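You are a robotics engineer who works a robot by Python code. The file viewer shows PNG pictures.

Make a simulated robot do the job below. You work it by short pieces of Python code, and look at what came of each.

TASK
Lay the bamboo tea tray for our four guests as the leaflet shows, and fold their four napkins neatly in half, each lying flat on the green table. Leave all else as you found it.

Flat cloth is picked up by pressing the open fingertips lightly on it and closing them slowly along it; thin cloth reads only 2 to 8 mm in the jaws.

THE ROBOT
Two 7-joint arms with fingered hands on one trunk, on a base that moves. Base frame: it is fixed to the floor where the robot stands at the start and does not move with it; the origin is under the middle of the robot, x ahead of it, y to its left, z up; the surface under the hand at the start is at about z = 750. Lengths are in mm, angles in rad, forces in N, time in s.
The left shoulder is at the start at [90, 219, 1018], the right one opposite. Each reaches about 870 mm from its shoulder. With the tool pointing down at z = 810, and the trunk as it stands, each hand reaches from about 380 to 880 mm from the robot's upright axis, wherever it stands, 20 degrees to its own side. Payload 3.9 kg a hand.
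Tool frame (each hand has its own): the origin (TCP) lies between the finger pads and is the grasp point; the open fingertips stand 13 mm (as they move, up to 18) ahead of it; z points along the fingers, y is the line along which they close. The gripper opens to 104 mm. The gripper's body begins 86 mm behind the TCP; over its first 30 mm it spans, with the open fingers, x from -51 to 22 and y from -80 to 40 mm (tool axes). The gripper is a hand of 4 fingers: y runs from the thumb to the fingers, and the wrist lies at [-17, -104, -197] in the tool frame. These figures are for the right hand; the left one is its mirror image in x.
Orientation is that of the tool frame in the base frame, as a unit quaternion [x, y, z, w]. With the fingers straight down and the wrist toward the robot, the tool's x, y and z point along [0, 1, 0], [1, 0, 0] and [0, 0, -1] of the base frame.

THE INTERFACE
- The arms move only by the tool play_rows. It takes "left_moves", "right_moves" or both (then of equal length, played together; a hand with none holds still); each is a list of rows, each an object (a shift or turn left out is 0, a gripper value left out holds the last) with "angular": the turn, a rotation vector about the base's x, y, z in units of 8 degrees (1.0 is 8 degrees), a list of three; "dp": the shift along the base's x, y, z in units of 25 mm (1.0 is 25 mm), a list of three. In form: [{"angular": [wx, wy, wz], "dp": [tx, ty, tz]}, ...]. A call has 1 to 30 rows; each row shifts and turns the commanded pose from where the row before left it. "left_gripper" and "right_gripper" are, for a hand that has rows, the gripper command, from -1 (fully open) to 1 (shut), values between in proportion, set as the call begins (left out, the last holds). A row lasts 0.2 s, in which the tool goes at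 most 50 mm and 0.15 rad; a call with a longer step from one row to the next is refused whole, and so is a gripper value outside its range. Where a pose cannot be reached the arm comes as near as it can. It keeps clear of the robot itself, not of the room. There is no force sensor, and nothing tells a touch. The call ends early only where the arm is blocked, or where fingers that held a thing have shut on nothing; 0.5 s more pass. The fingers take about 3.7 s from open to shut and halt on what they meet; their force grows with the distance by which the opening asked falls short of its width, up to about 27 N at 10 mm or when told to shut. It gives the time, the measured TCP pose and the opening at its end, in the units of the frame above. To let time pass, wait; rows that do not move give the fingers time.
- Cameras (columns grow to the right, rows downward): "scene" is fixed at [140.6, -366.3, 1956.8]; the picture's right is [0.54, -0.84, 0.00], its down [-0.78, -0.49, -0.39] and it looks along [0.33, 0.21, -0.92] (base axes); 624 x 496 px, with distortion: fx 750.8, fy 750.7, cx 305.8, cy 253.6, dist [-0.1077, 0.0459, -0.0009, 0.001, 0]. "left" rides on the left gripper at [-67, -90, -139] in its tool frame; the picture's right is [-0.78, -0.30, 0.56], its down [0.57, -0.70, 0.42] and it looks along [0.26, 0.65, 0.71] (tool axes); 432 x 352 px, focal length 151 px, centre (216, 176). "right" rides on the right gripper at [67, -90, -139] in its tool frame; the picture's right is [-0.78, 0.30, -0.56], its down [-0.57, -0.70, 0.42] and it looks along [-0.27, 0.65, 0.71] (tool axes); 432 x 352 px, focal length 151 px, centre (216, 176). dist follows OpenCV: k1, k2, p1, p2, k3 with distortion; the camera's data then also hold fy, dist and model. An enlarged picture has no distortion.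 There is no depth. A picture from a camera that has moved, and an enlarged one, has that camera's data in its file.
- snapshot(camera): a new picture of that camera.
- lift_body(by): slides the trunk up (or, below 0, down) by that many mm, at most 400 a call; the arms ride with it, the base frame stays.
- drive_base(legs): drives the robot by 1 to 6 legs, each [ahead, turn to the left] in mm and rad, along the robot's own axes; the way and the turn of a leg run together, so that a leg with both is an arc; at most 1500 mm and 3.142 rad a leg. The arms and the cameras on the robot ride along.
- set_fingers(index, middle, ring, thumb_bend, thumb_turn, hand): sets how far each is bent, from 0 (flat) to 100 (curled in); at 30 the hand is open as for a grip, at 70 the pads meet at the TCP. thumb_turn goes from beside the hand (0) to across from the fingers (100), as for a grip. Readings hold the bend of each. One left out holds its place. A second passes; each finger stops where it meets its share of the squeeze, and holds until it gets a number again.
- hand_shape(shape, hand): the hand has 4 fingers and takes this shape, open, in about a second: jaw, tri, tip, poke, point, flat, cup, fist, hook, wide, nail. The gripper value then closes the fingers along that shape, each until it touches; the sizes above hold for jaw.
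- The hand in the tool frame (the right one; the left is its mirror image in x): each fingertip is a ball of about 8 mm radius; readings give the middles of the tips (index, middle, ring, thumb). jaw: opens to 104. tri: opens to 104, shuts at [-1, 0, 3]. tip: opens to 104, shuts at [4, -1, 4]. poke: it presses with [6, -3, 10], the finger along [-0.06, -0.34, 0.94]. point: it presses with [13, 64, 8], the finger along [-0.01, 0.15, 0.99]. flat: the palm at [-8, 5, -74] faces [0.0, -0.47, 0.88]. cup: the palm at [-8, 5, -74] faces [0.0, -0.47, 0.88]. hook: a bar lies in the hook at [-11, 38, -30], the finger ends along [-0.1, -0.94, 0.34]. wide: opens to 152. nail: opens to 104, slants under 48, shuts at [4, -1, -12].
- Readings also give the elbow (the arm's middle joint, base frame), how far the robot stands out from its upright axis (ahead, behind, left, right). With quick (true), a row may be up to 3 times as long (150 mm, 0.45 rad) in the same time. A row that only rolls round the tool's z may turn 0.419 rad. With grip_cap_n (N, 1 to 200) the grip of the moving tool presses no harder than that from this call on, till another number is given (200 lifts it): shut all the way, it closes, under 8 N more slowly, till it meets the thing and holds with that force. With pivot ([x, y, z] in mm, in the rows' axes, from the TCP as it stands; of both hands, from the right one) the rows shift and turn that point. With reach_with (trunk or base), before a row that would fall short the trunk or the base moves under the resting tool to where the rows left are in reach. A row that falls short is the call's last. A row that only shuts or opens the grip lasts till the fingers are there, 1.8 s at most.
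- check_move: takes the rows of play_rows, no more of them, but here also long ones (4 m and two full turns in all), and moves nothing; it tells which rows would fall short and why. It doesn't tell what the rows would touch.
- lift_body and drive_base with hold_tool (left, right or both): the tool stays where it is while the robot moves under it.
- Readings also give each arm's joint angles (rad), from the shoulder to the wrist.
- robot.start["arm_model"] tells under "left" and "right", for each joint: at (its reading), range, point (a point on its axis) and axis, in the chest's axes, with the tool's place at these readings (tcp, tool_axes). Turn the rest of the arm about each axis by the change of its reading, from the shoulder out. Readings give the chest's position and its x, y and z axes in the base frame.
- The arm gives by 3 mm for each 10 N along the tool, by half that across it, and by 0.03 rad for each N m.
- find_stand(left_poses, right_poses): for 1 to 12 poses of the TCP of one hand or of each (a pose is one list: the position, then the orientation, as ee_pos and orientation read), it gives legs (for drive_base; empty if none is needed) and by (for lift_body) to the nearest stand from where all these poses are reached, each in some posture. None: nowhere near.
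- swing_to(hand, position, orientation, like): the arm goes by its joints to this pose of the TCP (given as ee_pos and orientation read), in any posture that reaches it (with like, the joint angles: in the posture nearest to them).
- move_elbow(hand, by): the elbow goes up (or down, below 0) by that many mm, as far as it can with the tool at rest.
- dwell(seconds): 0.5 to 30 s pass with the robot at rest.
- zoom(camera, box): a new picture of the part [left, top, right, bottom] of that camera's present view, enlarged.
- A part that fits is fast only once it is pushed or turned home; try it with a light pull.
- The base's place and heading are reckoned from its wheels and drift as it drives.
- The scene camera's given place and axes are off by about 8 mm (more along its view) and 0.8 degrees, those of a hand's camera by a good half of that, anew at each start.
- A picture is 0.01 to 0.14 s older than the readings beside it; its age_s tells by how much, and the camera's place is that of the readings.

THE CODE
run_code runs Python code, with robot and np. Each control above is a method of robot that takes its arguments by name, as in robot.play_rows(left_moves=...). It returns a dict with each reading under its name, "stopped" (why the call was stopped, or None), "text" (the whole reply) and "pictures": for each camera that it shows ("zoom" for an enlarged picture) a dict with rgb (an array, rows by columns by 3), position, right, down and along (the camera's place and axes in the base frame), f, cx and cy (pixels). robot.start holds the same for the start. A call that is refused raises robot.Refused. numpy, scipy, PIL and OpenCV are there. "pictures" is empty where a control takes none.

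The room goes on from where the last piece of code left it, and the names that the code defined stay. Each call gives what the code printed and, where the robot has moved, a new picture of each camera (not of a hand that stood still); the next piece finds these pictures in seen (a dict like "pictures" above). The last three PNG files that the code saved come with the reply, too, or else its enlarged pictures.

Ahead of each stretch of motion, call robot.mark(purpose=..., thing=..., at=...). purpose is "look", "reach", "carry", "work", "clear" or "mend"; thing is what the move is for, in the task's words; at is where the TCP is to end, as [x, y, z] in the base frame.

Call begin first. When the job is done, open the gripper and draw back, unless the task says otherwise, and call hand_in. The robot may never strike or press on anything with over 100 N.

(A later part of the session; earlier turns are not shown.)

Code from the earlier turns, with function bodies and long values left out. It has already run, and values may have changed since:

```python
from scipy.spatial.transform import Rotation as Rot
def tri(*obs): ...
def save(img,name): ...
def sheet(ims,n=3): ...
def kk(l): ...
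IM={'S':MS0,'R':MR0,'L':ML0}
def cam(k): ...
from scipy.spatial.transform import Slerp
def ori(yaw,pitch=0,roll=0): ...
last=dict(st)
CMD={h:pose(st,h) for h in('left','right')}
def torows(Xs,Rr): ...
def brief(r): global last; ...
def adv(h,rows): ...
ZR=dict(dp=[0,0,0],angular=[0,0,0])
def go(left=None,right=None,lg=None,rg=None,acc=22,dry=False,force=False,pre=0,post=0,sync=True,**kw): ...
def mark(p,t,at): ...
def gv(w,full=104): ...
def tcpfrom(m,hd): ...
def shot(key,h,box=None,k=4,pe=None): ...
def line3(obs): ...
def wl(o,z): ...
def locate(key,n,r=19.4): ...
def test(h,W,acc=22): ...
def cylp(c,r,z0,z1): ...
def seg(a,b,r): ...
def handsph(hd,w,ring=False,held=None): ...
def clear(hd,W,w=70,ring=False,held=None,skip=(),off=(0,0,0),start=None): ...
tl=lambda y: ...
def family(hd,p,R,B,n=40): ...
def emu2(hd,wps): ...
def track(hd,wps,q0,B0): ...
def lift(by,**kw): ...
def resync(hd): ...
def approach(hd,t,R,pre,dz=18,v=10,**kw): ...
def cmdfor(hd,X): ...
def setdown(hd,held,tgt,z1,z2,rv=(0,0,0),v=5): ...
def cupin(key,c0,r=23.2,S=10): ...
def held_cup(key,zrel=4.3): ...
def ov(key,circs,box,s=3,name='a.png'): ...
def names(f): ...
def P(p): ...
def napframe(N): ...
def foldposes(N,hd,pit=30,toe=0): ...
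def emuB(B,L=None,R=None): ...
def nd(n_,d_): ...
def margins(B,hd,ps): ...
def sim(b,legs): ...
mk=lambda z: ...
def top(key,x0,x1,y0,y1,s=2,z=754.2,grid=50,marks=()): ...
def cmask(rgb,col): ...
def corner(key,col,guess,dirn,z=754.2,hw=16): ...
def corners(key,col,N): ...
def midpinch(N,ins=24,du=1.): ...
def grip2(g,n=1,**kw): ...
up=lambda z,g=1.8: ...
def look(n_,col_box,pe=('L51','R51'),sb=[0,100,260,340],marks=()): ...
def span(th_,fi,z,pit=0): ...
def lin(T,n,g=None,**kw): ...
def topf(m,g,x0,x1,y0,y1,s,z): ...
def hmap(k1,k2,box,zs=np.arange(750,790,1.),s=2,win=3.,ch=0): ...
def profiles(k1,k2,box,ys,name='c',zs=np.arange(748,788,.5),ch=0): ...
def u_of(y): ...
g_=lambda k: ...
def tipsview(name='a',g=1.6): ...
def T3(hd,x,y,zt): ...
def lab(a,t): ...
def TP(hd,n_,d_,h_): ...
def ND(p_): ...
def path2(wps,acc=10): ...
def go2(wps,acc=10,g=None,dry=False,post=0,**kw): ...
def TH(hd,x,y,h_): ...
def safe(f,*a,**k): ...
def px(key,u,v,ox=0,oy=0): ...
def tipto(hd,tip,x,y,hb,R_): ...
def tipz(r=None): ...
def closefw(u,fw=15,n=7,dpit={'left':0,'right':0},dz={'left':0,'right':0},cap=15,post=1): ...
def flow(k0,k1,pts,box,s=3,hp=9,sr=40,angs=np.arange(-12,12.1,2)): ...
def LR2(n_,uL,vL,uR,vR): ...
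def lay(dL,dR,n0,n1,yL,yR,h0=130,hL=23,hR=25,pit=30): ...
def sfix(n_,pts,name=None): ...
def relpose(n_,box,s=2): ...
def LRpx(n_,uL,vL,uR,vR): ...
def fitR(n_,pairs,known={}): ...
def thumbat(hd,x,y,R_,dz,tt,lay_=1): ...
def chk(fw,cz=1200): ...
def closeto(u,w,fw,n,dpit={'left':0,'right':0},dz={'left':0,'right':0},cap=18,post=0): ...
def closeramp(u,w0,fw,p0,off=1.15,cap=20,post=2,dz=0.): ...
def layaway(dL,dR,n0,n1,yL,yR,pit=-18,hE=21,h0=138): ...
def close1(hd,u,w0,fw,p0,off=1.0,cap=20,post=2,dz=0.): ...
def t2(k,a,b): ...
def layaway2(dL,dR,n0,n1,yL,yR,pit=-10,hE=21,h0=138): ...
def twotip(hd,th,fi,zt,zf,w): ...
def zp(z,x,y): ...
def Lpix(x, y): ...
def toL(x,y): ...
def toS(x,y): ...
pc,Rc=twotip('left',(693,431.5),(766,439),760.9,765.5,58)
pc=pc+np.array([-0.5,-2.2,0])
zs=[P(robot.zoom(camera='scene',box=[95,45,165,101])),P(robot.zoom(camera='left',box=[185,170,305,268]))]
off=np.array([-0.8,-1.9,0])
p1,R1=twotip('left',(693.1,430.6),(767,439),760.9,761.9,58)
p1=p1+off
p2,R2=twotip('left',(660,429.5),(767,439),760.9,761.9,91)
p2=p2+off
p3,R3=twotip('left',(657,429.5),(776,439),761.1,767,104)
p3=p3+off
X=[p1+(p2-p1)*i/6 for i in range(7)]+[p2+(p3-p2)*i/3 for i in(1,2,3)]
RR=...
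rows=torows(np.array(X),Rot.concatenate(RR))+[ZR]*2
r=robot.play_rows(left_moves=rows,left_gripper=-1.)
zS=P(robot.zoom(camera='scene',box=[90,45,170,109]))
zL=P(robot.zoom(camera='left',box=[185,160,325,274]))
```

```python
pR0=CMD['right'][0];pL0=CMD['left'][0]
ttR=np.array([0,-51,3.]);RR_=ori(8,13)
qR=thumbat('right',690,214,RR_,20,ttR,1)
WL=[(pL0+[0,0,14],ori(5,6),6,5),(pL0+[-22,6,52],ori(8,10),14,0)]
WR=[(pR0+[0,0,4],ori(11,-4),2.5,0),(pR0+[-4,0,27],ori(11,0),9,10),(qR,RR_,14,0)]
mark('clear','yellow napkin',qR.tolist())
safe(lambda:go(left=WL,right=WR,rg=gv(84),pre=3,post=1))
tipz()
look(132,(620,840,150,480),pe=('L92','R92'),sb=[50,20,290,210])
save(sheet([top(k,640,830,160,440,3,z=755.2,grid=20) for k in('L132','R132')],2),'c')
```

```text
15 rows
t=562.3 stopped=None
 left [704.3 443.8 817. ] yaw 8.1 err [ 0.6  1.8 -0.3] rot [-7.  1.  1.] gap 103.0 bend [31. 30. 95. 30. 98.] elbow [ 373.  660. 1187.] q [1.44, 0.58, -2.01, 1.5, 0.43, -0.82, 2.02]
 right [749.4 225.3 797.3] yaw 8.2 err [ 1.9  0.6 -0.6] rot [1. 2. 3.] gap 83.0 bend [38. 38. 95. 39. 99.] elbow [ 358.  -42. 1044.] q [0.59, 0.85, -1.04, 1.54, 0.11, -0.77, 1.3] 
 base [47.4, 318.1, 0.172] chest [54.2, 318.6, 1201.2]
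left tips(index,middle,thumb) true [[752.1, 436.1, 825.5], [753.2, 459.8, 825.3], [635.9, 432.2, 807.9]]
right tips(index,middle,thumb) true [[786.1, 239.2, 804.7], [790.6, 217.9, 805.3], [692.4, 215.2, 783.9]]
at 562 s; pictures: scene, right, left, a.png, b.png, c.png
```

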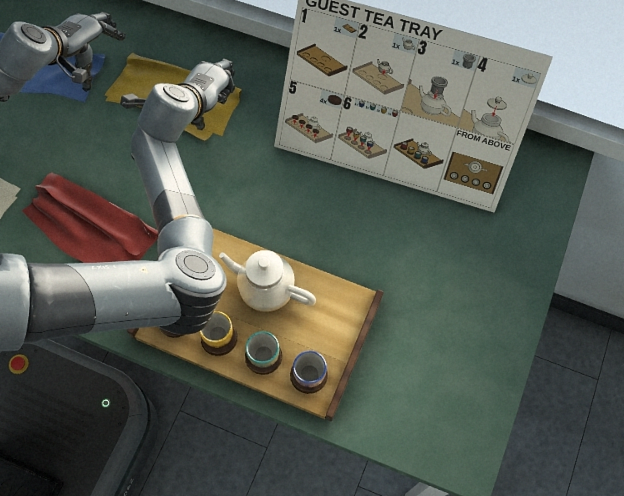

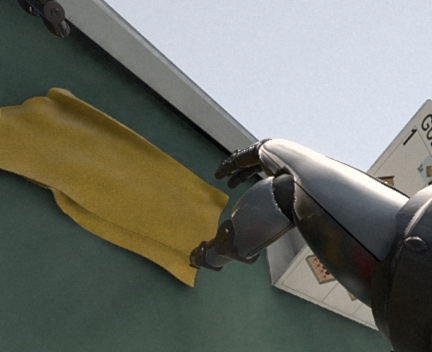

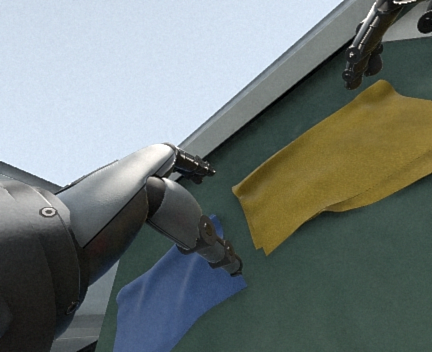

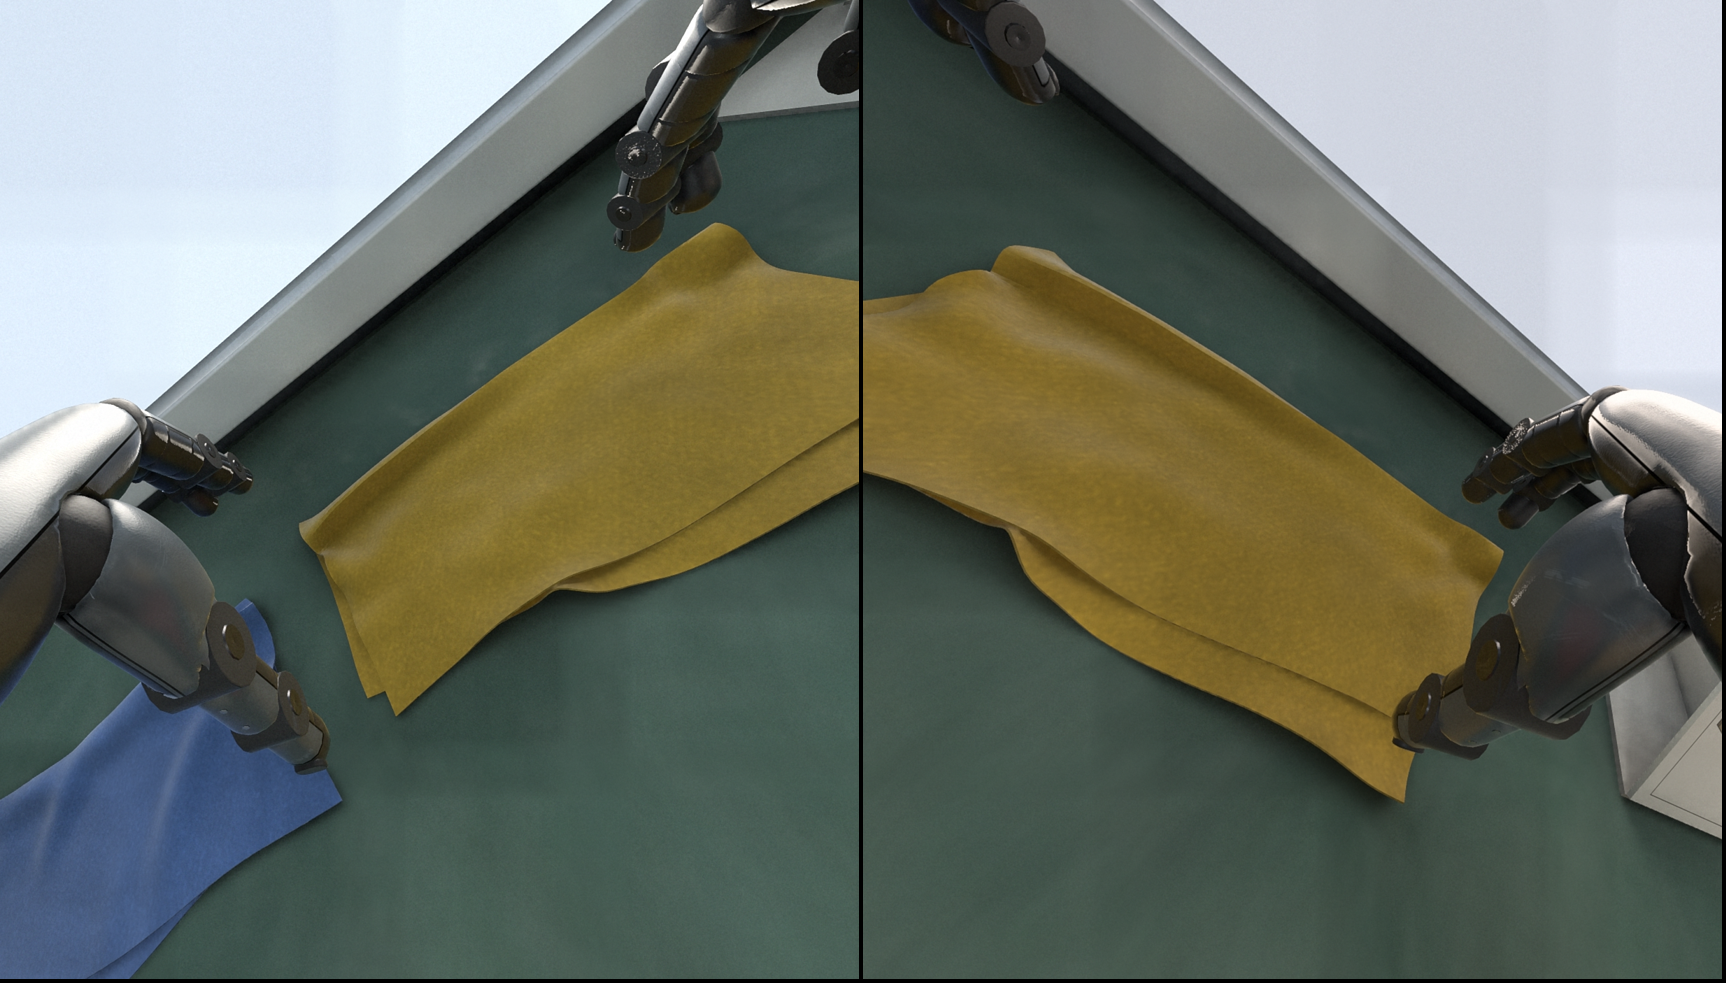

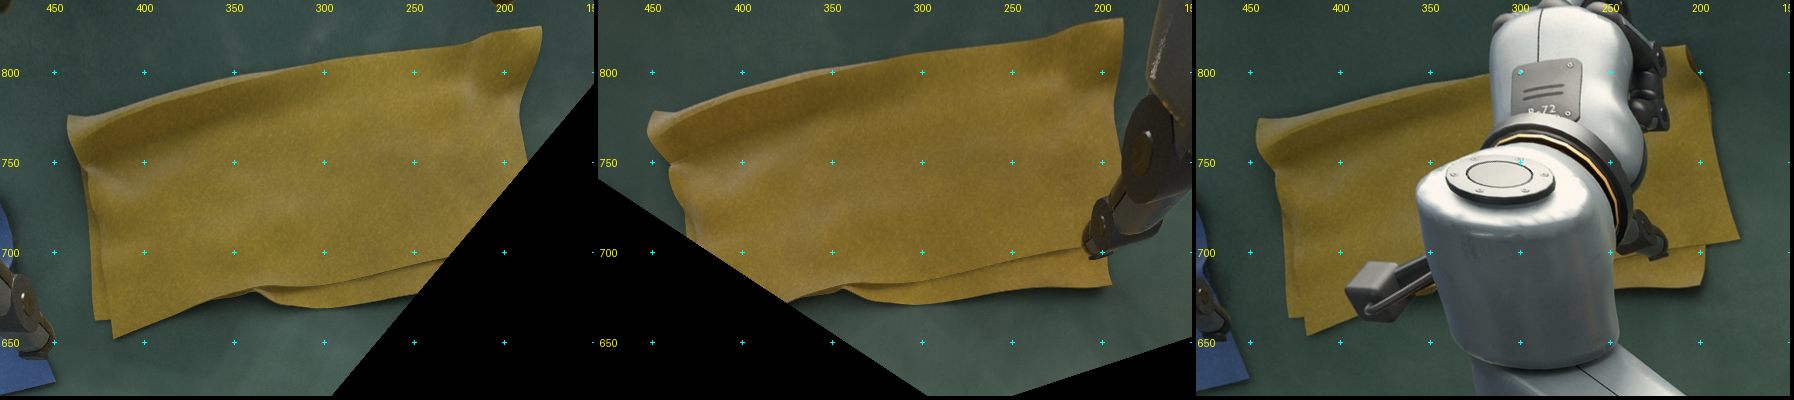

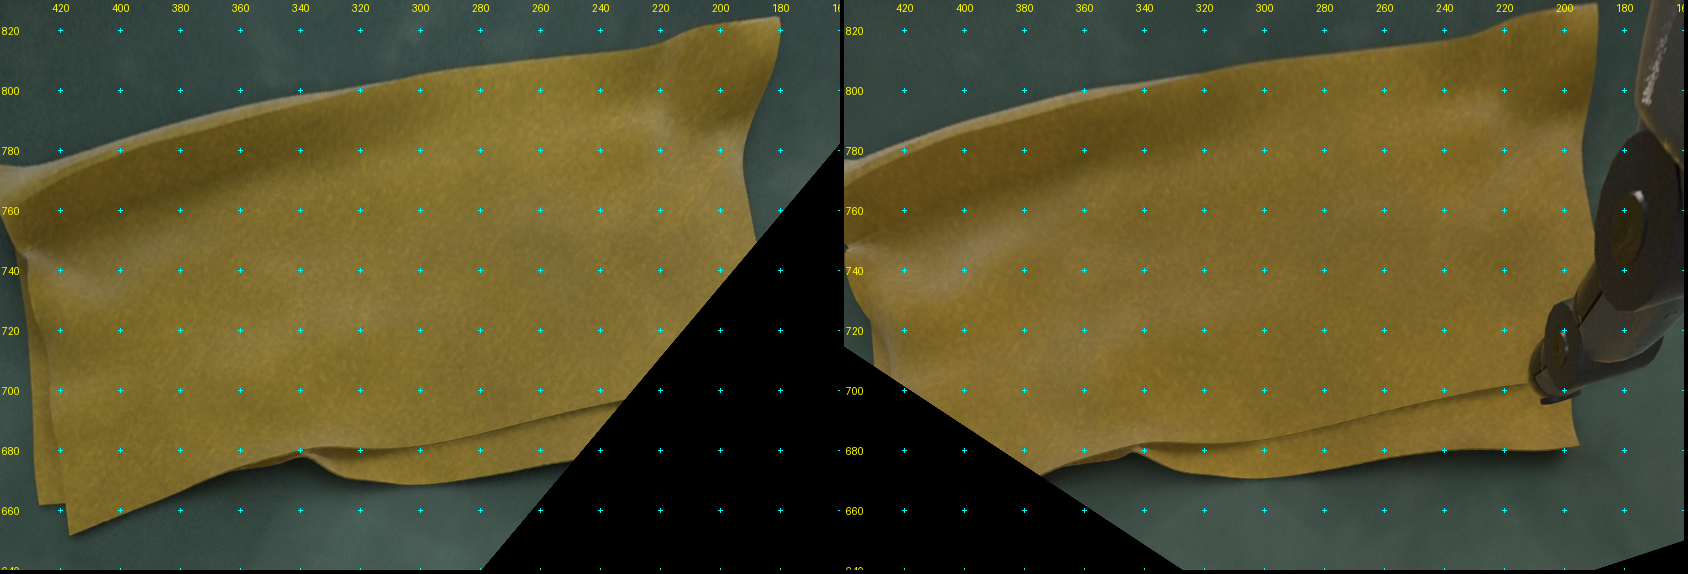

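```python
tt=np.array(last['right_fingertips'][3]);print(tt)
eo=np.array([-1.7,-.5,0])
a0=thumbat('right',689,218,RR_,7,tt,1)+eo;a1=thumbat('right',689,218,RR_,-1.0,tt,1)+eo;a2=thumbat('right',687,199,RR_,-1.0,tt,1)+eo
mark('work','yellow napkin',a2.tolist())
safe(lambda:go(right=[(a0,RR_,12,3),(a1,RR_,4,0)]));tipz()
safe(lin,{'right':(a2,RR_)},4)
tipz()
look(133,(620,840,150,480),pe=('L92','R92'),sb=[50,20,290,210])
save(sheet([top(k,640,830,160,440,3,z=755.2,grid=20) for k in('L133','R133')],2),'c')
```

```text
[  0.7 -50.3   2.8]
4 rows
t=563.4 stopped=None
 left [704.1 444.1 817.5] yaw 8.1 err [0.4 2.1 0.2] rot [-5. -0.  1.] gap 103.0 bend [31. 30. 95. 30. 98.] elbow [ 373.  660. 1187.] q [1.44, 0.58, -2.01, 1.5, 0.43, -0.82, 2.02]
 right [746.1 228.3 777.2] yaw 8.2 err [1.8 0.9 0.7] rot [1. 2. 3.] gap 83.0 bend [38. 38. 95. 39. 99.] elbow [ 354.  -35. 1034.] q [0.57, 0.81, -1.04, 1.49, 0.06, -0.74, 1.32] 
 base [47.4, 318.1, 0.172] chest [53.5, 318.7, 1201.3]
left tips(index,middle,thumb) true [[751.9, 436.4, 826.1], [753.0, 460.1, 825.9], [635.7, 432.6, 808.3]]
right tips(index,middle,thumb) true [[782.8, 242.2, 784.6], [787.3, 220.9, 785.2], [687.7, 217.4, 763.3]]
t=564.6 stopped=None
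 left [703.9 444.3 817.4] yaw 8.1 err [0.2 2.3 0.1] rot [-6. -2.  0.] gap 103.0 bend [31. 30. 95. 30. 98.] elbow [ 373.  660. 1187.] q [1.44, 0.58, -2.01, 1.5, 0.43, -0.82, 2.02]
 right [743.5 209.7 777.3] yaw 8.1 err [1.2 1.3 0.8] rot [3. 5. 3.] gap 84.2 bend [38. 38. 95. 38. 98.] elbow [ 348.  -47. 1038.] q [0.54, 0.85, -1.03, 1.51, 0.07, -0.72, 1.32] 
 base [47.4, 318.1, 0.172] chest [53.4, 318.8, 1201.2]
right [[11.1, 48.1, 3.9], [-10.6, 49.6, 3.6], [-30.1, -6.9, -53.9], [0.9, -50.2, 3.1]]
left tips(index,middle,thumb) true [[751.7, 436.6, 826.0], [752.8, 460.3, 825.9], [635.5, 432.7, 808.1]]
right tips(index,middle,thumb) true [[780.2, 223.6, 784.6], [784.7, 202.3, 785.1], [686.6, 199.9, 763.7]]
at 565 s; pictures: scene, right, a.png, b.png, c.png
```

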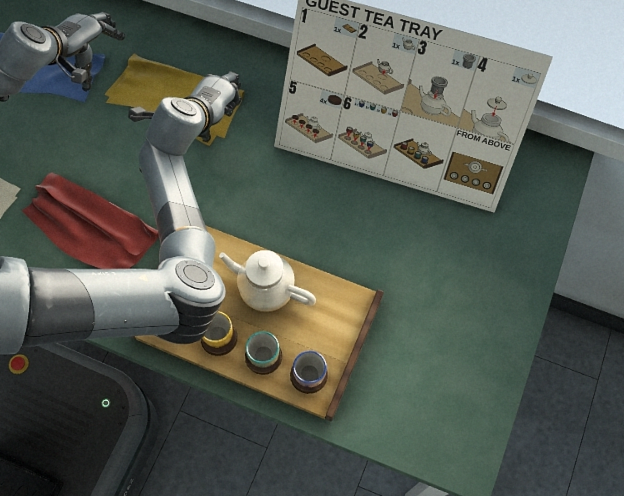

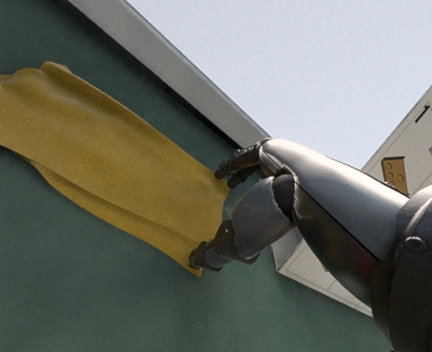

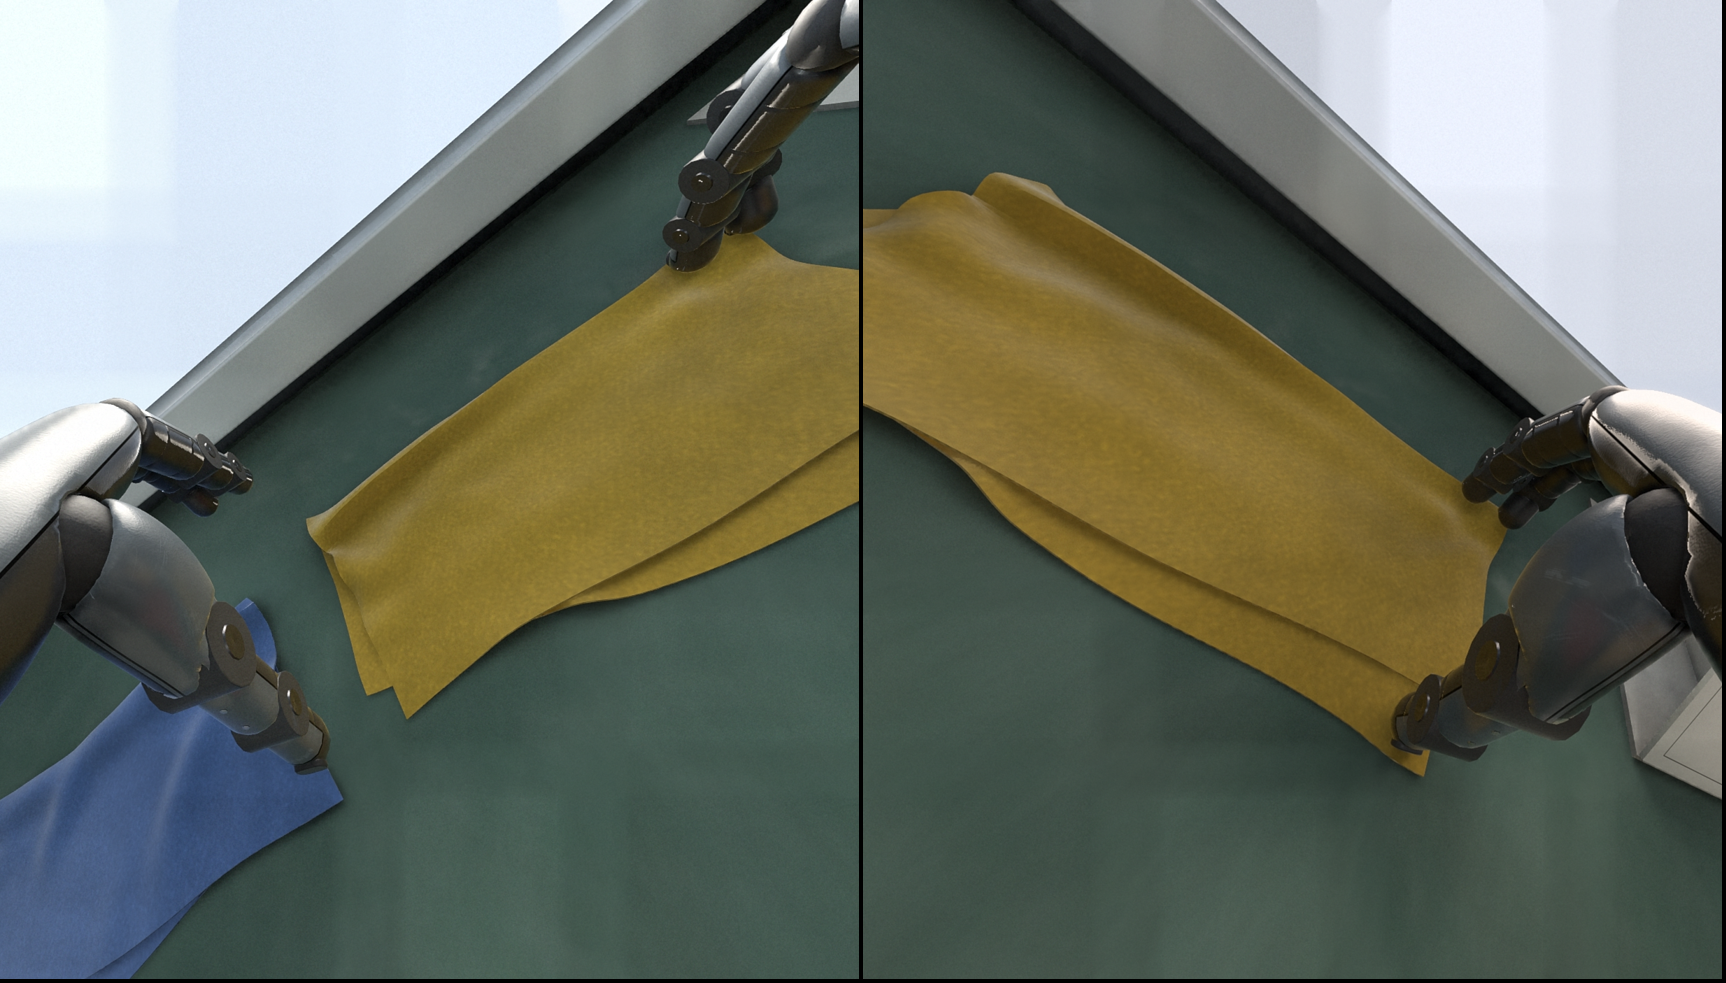

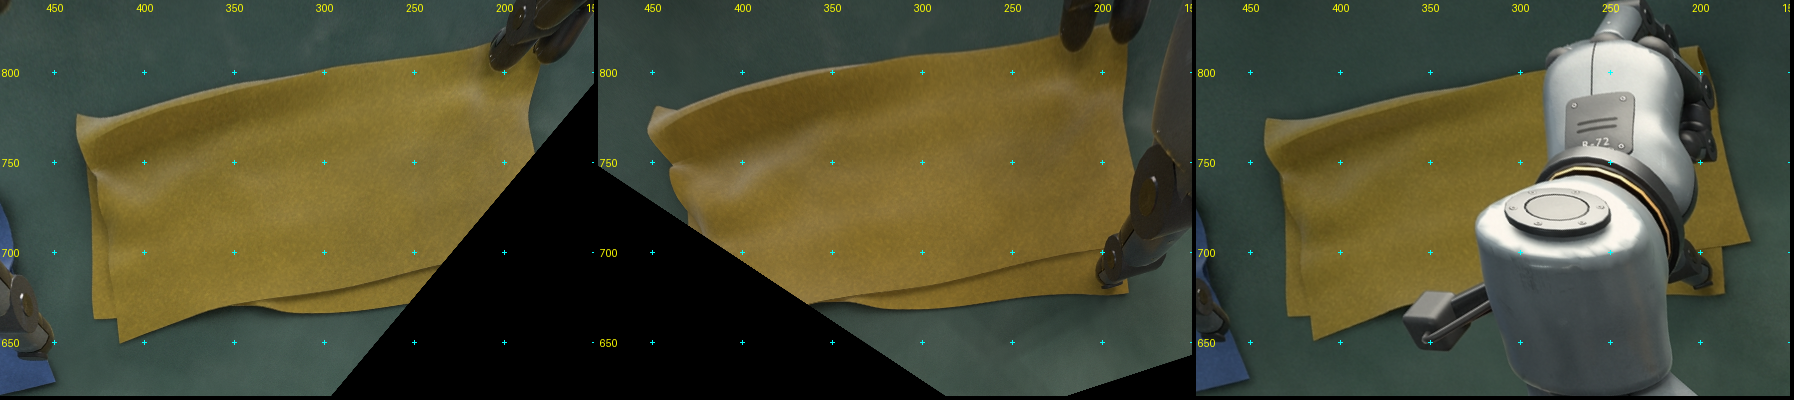

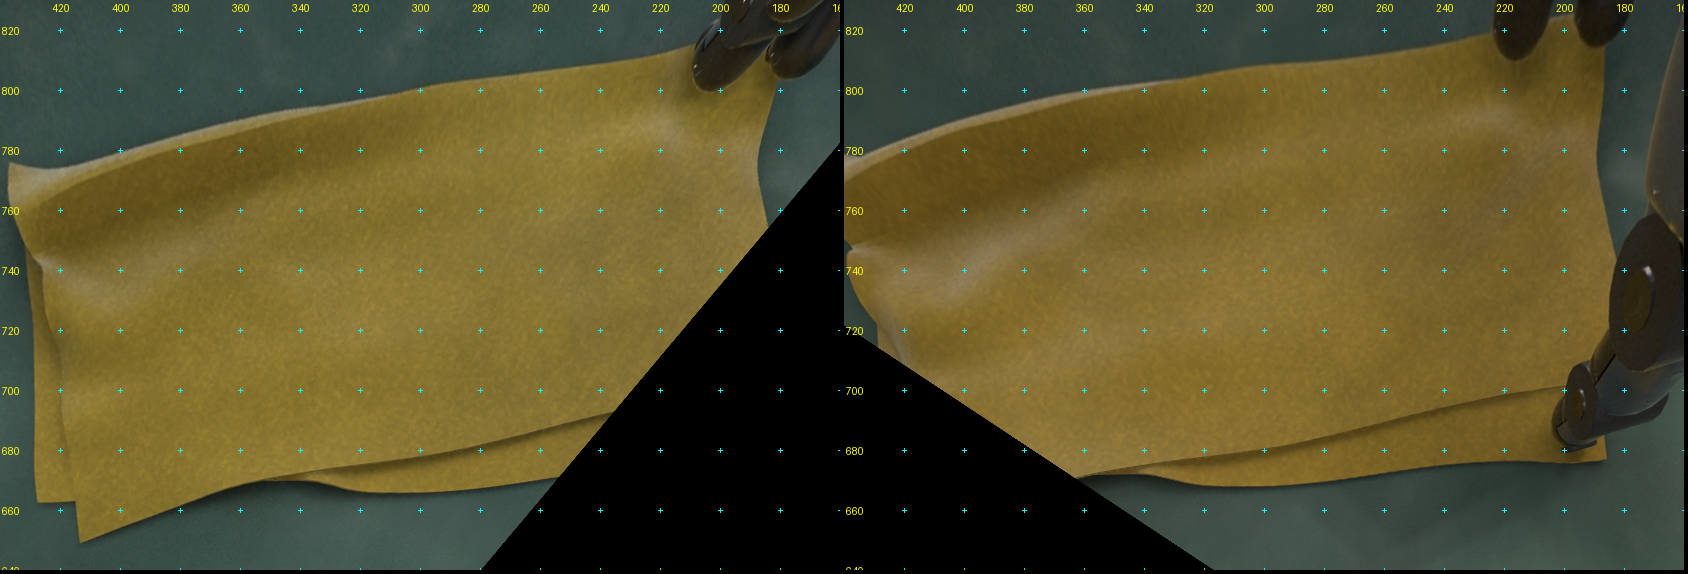

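```python
tt=np.array(last['right_fingertips'][3])
RR2=ori(8,16)
b0=CMD['right'][0]+[1,0,8];b1=thumbat('right',716,198,RR2,8,tt,2)+eo;b2=thumbat('right',716,198,RR2,-1.0,tt,2)+eo;b3=thumbat('right',690,212,RR2,-1.0,tt,2)+eo
mark('work','yellow napkin',b3.tolist())
safe(lambda:go(right=[(b0,RR_,6,3),(b1,RR2,14,3),(b2,RR2,4,0)]));tipz()
safe(lin,{'right':(b3,RR2)},6)
safe(lambda:go(right=[(b3+[0,0,8],RR2,5,3),(b3+[-10,0,34],ori(8,13),14,0)]))
look(134,(620,840,150,480),pe=('L92','R92'),sb=[50,20,290,210])
save(sheet([top(k,640,830,160,440,3,z=755.2,grid=20) for k in('L134','R134')],2),'c')
```

```text
6 rows
t=566.1 stopped=None
 left [704.1 444.1 817.3] yaw 8.1 err [0.4 2.1 0. ] rot [-5. -0.  1.] gap 103.0 bend [31. 30. 95. 30. 98.] elbow [ 374.  658. 1190.] q [1.46, 0.57, -2.03, 1.5, 0.44, -0.82, 2.03]
 right [771.7 207.4 780.5] yaw 7.9 err [1.3 0.3 0.5] rot [ 0.  1. -1.] gap 82.4 bend [38. 38. 95. 39. 99.] elbow [ 355.  -35. 1035.] q [0.57, 0.81, -1.02, 1.41, 0.01, -0.65, 1.35] 
 base [47.4, 318.1, 0.172] chest [53.7, 318.6, 1200.9]
left tips(index,middle,thumb) true [[751.9, 436.4, 825.9], [753.0, 460.1, 825.7], [635.7, 432.6, 808.1]]
right tips(index,middle,thumb) true [[808.0, 221.0, 790.5], [812.4, 199.7, 791.2], [714.5, 195.9, 765.1]]
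t=567.7 stopped=None
 left [704.  444.1 817.5] yaw 8.1 err [0.3 2.1 0.2] rot [-5. -0.  1.] gap 103.0 bend [31. 30. 95. 30. 98.] elbow [ 374.  658. 1190.] q [1.46, 0.57, -2.03, 1.5, 0.44, -0.82, 2.03]
 right [745.7 221.2 780.6] yaw 8.0 err [1.3 0.1 0.6] rot [0. 3. 0.] gap 83.5 bend [38. 38. 95. 38. 98.] elbow [ 345.  -40. 1029.] q [0.53, 0.82, -1.01, 1.5, -0.04, -0.72, 1.37] 
 base [47.4, 318.1, 0.172] chest [53.4, 318.6, 1200.9]
right [[11.1, 48.1, 3.9], [-10.6, 49.6, 3.6], [-30.1, -6.9, -53.9], [0.7, -50.7, 2.7]]
4 rows
t=568.9 stopped=None
 left [704.1 444.2 817.4] yaw 8.1 err [0.4 2.2 0.1] rot [-5. -0.  1.] gap 103.0 bend [31. 30. 95. 30. 98.] elbow [ 374.  658. 1191.] q [1.46, 0.57, -2.03, 1.5, 0.44, -0.82, 2.03]
 right [735.8 221.3 813.6] yaw 8.0 err [ 1.4  0.2 -0.4] rot [-3. -2. -0.] gap 83.0 bend [38. 38. 95. 39. 98.] elbow [ 352.  -56. 1052.] q [0.57, 0.9, -1.03, 1.64, 0.11, -0.82, 1.31] 
 base [47.4, 318.1, 0.172] chest [53.5, 318.6, 1201.7]
at 569 s; pictures: scene, right, a.png, b.png, c.png
```

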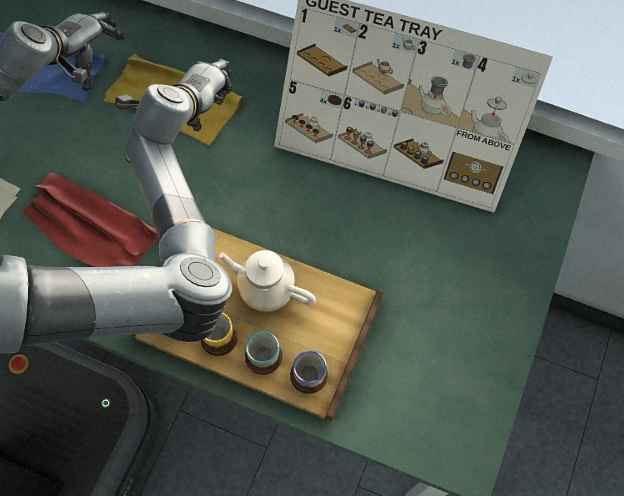

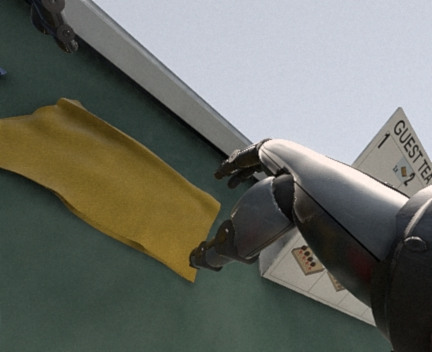

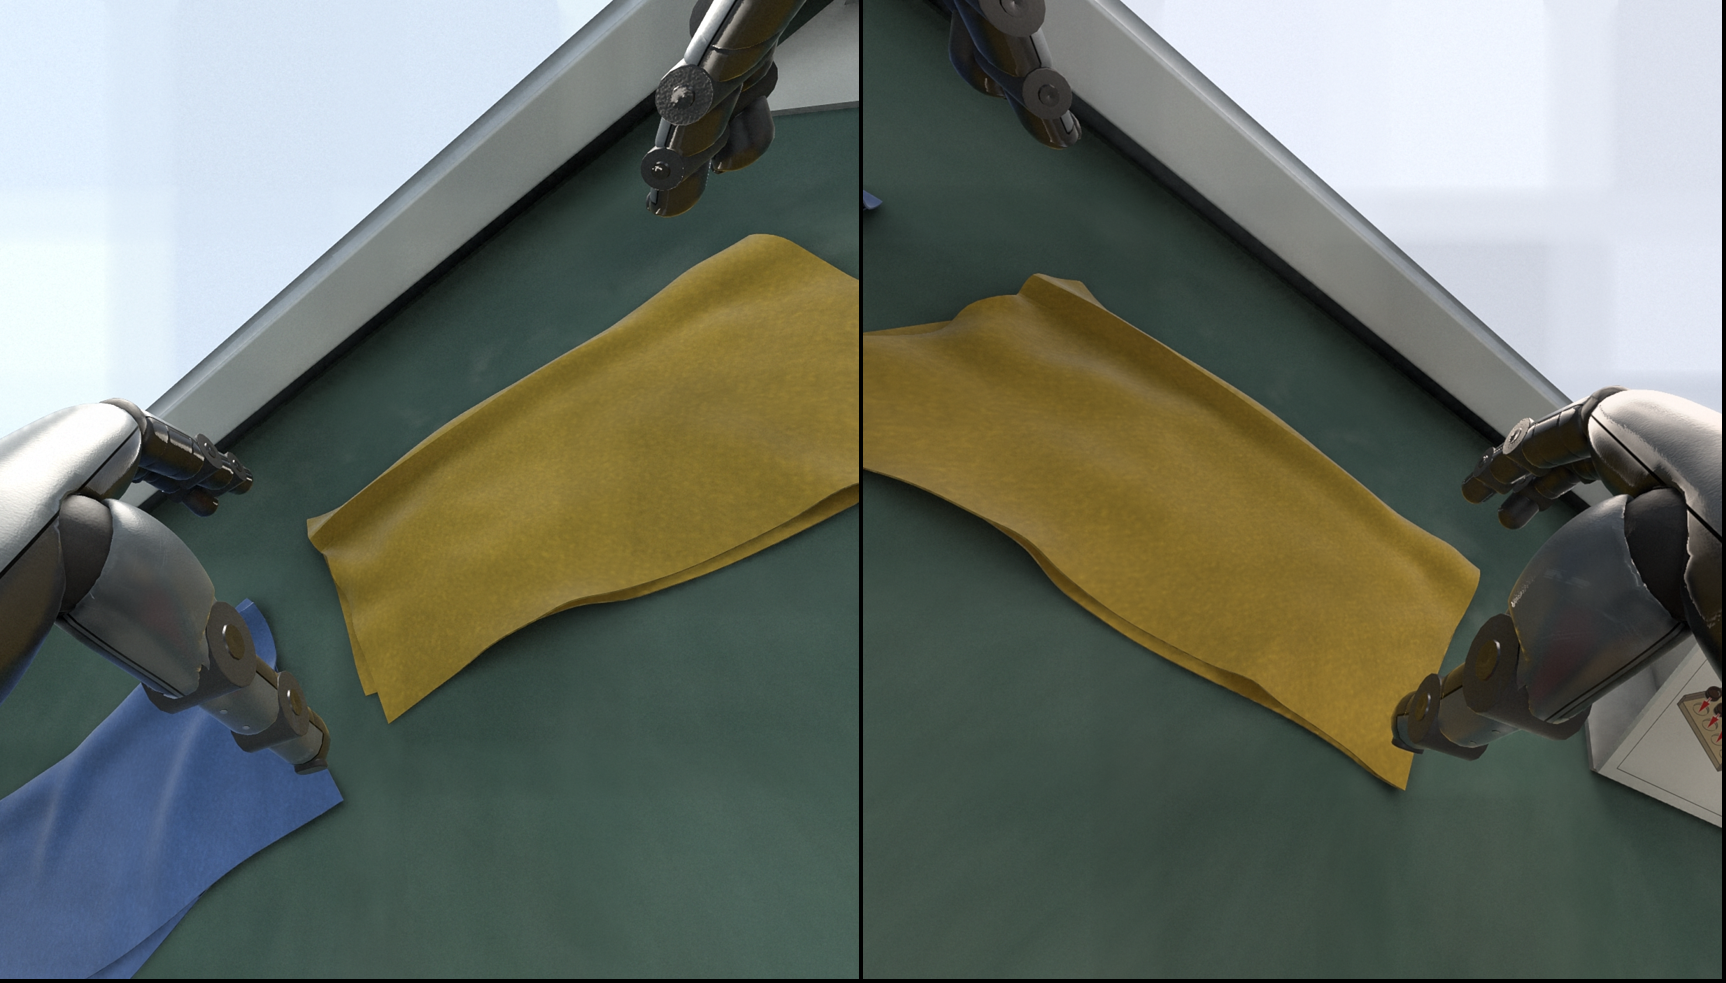

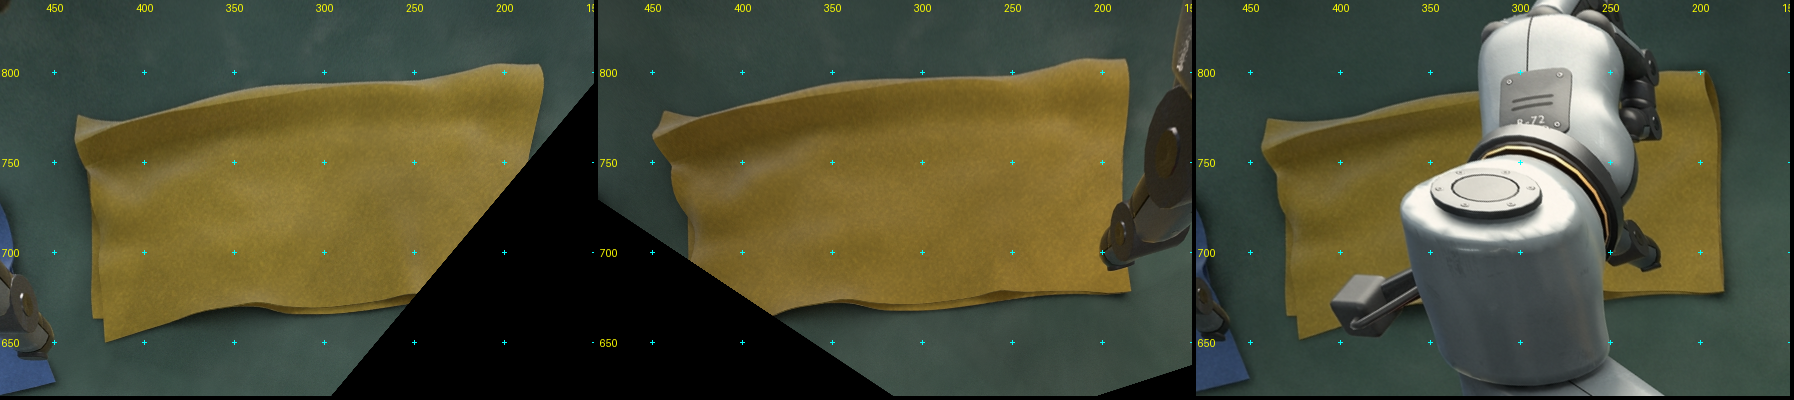

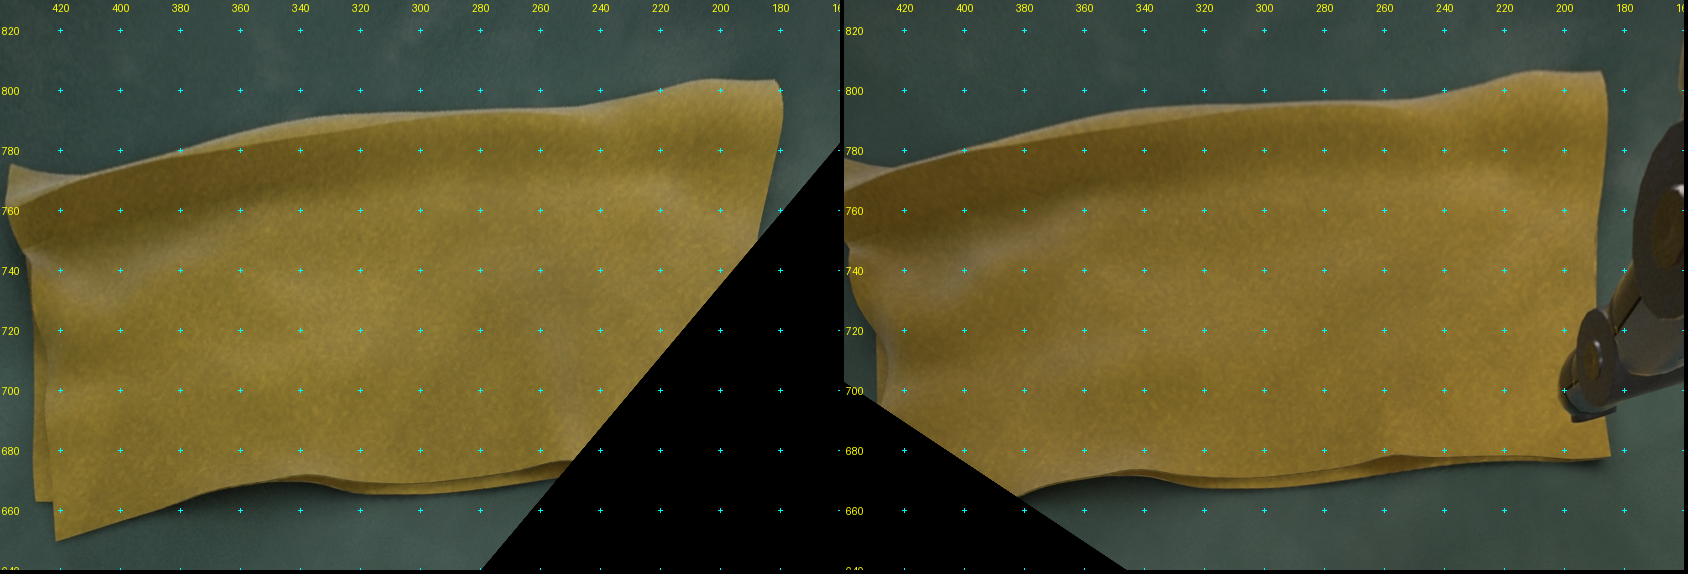

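```python
def t3(k,a,b):
    X,e=tri((cam('L%d'%k),500+a[0]/.7,a[1]/.7),(cam('R%d'%k),(b[0]-863)/.7,b[1]/.7));return X.round(1),e
print('B left',t3(134,(307,519),(1082,280)),'A left',t3(134,(310,536),(1037,274)),'kink',t3(134,(325,554),(1018,294)))
print('right end',t3(134,(760,234),(1479,570)))
save(sheet([top(k,730,830,400,470,6,z=755.2,grid=10) for k in('L134','R134','S134')]+[top(k,730,830,160,230,6,z=755.2,grid=10) for k in('L134','R134','S134')],3),'b')
profiles('L134','R134',(670,820,190,440),[420,400,370,340,300,260,230,205],'c',zs=np.arange(748,790,.5),ch=0)
```

```text
B left (array([767.8, 432.4, 765. ]), [0.9, 0.9]) A left (array([746.9, 429.6, 772.9]), [0.4, 0.4]) kink (array([736.6, 425.9, 767. ]), [1.3, 1.3])
right end (array([779.1, 199.1, 776.7]), [1.1, 1.1])
at 569 s; pictures: b.png, c.png
```

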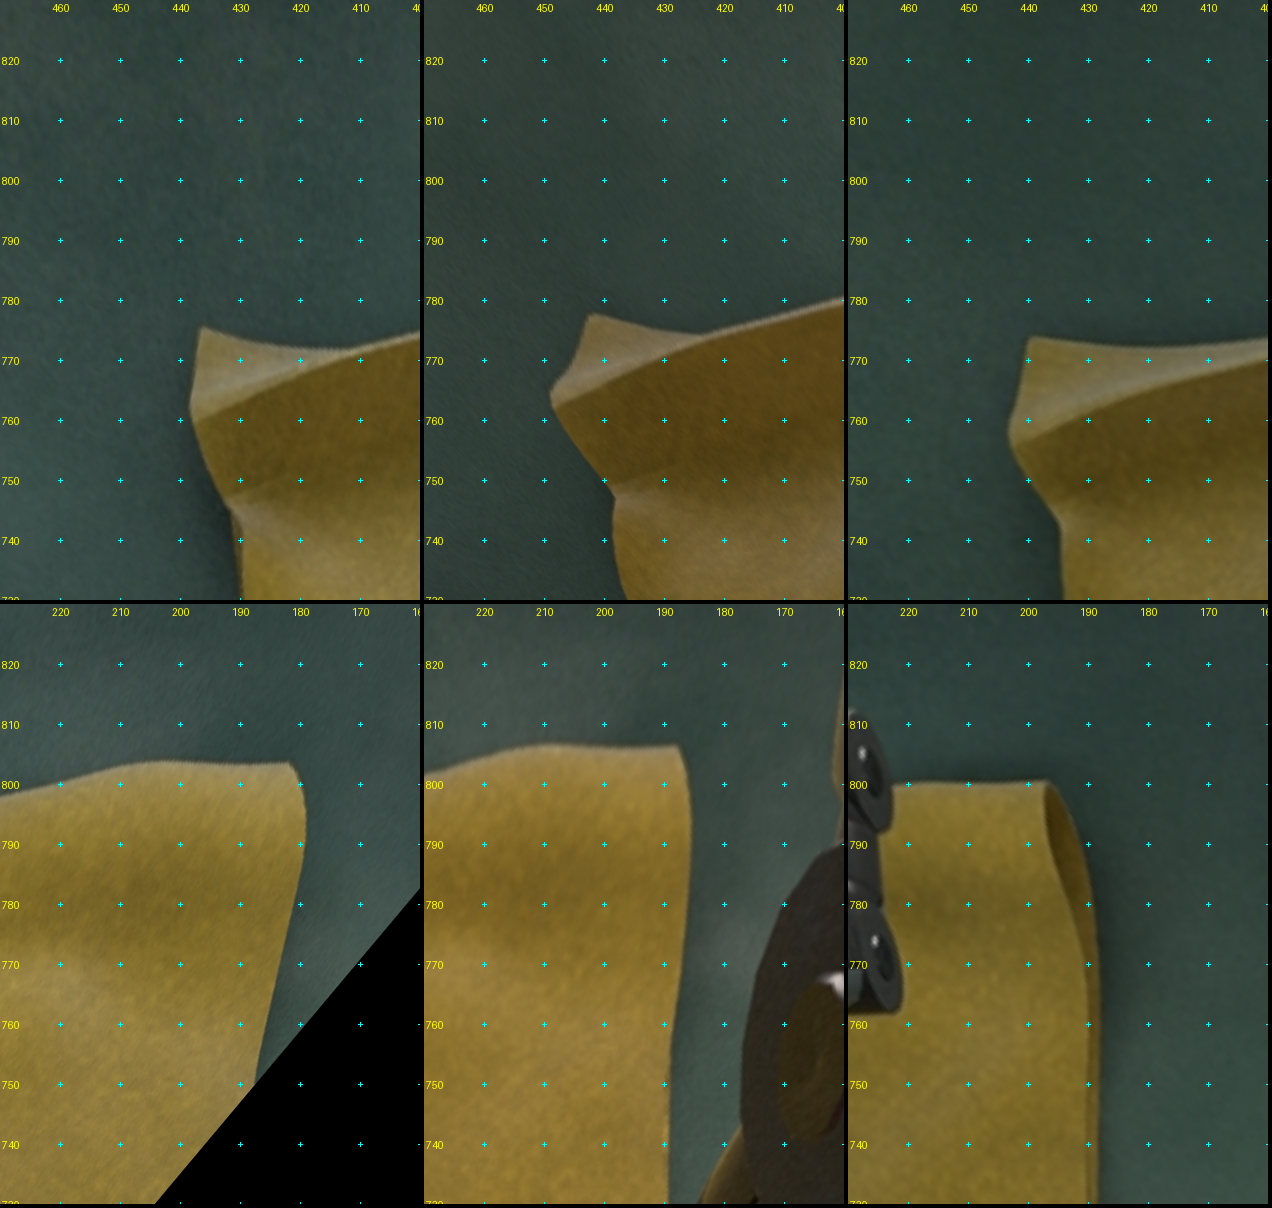

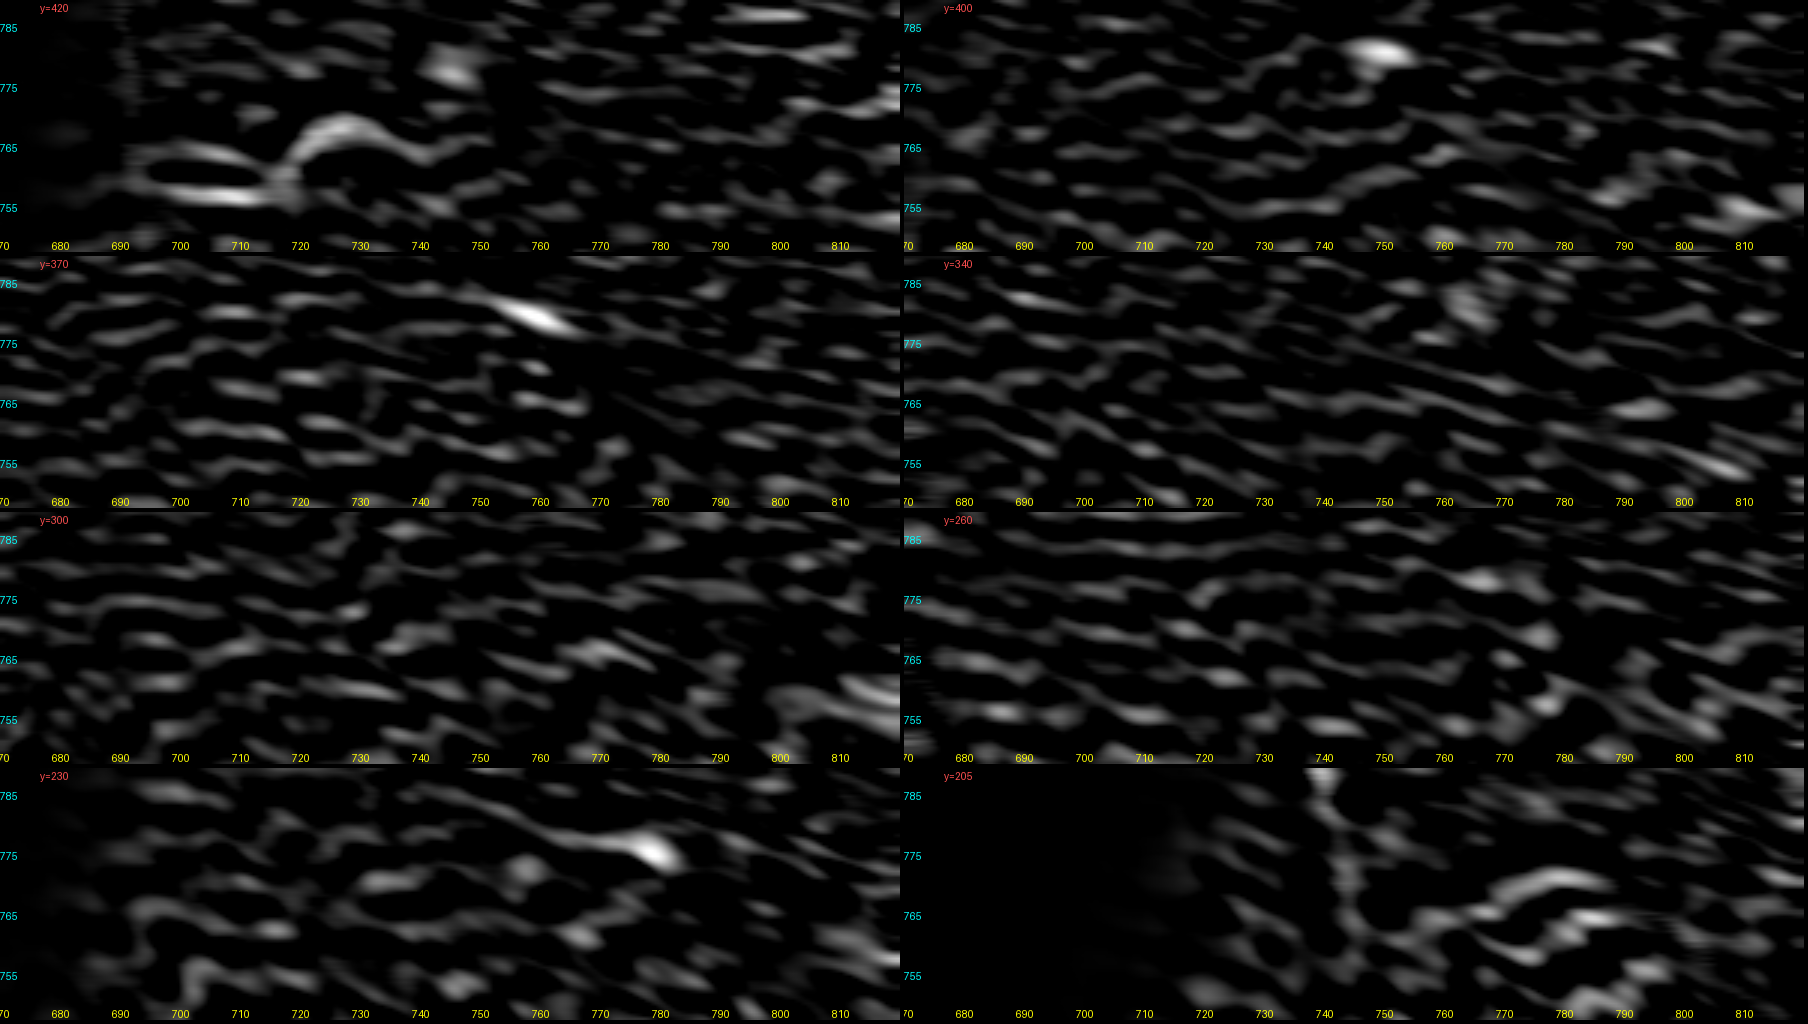

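```python
shot('S135','scene',[0,150,190,300],k=6)
save(sheet([np.clip(IM['S135']['rgb'].astype(float)*1.7,0,255).astype(np.uint8),np.clip(top('S135',330,540,120,440,3,grid=20).astype(float)*1.7,0,255).astype(np.uint8)],2),'c')
print(sorted([k for k in IM if k[0] in 'LR'],key=lambda s:int(''.join(c for c in s if c.isdigit()) or 0))[-130:])
```

```text
['R70', 'L70', 'L71', 'R71', 'R72', 'L72', 'R73', 'L73', 'R74', 'L74', 'R75', 'L75', 'R76', 'L76', 'R77', 'L77', 'R78', 'L78', 'R79', 'L79', 'R80', 'L80', 'R81', 'L81', 'R82', 'L82', 'R83', 'L83', 'R84', 'L84', 'R85', 'L85', 'R86', 'L86', 'R87', 'L87', 'R88', 'L88', 'R89', 'L89', 'R90', 'L90', 'R91', 'L91', 'R92', 'L92', 'R93', 'L93', 'R94', 'L94', 'R95', 'L95', 'R96', 'L96', 'R97', 'L97', 'R98', 'L98', 'R99', 'L99', 'R100', 'L100', 'R101', 'L101', 'R102', 'L102', 'R103', 'L103', 'R104', 'L104', 'R105', 'L105', 'R106', 'L106', 'R107', 'L107', 'R108', 'L108', 'R109', 'L109', 'R110', 'L110', 'R111', 'L111', 'R112', 'L112', 'R113', 'L113', 'R114', 'L114', 'R115', 'L115', 'R116', 'L116', 'R117', 'L117', 'R118', 'L118', 'R119', 'L119', 'R120', 'L120', 'R121', 'L121', 'R122', 'L122', 'R123', 'L123', 'R124', 'L124', 'R125', 'L125', 'R126', 'L126', 'R127', 'L127', 'R128', 'L128', 'R129', 'L129', 'R130', 'L130', 'R131', 'L131', 'R132', 'L132', 'R133', 'L133', 'R134', 'L134']
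at 569 s; pictures: none, as the robot has not moved
```

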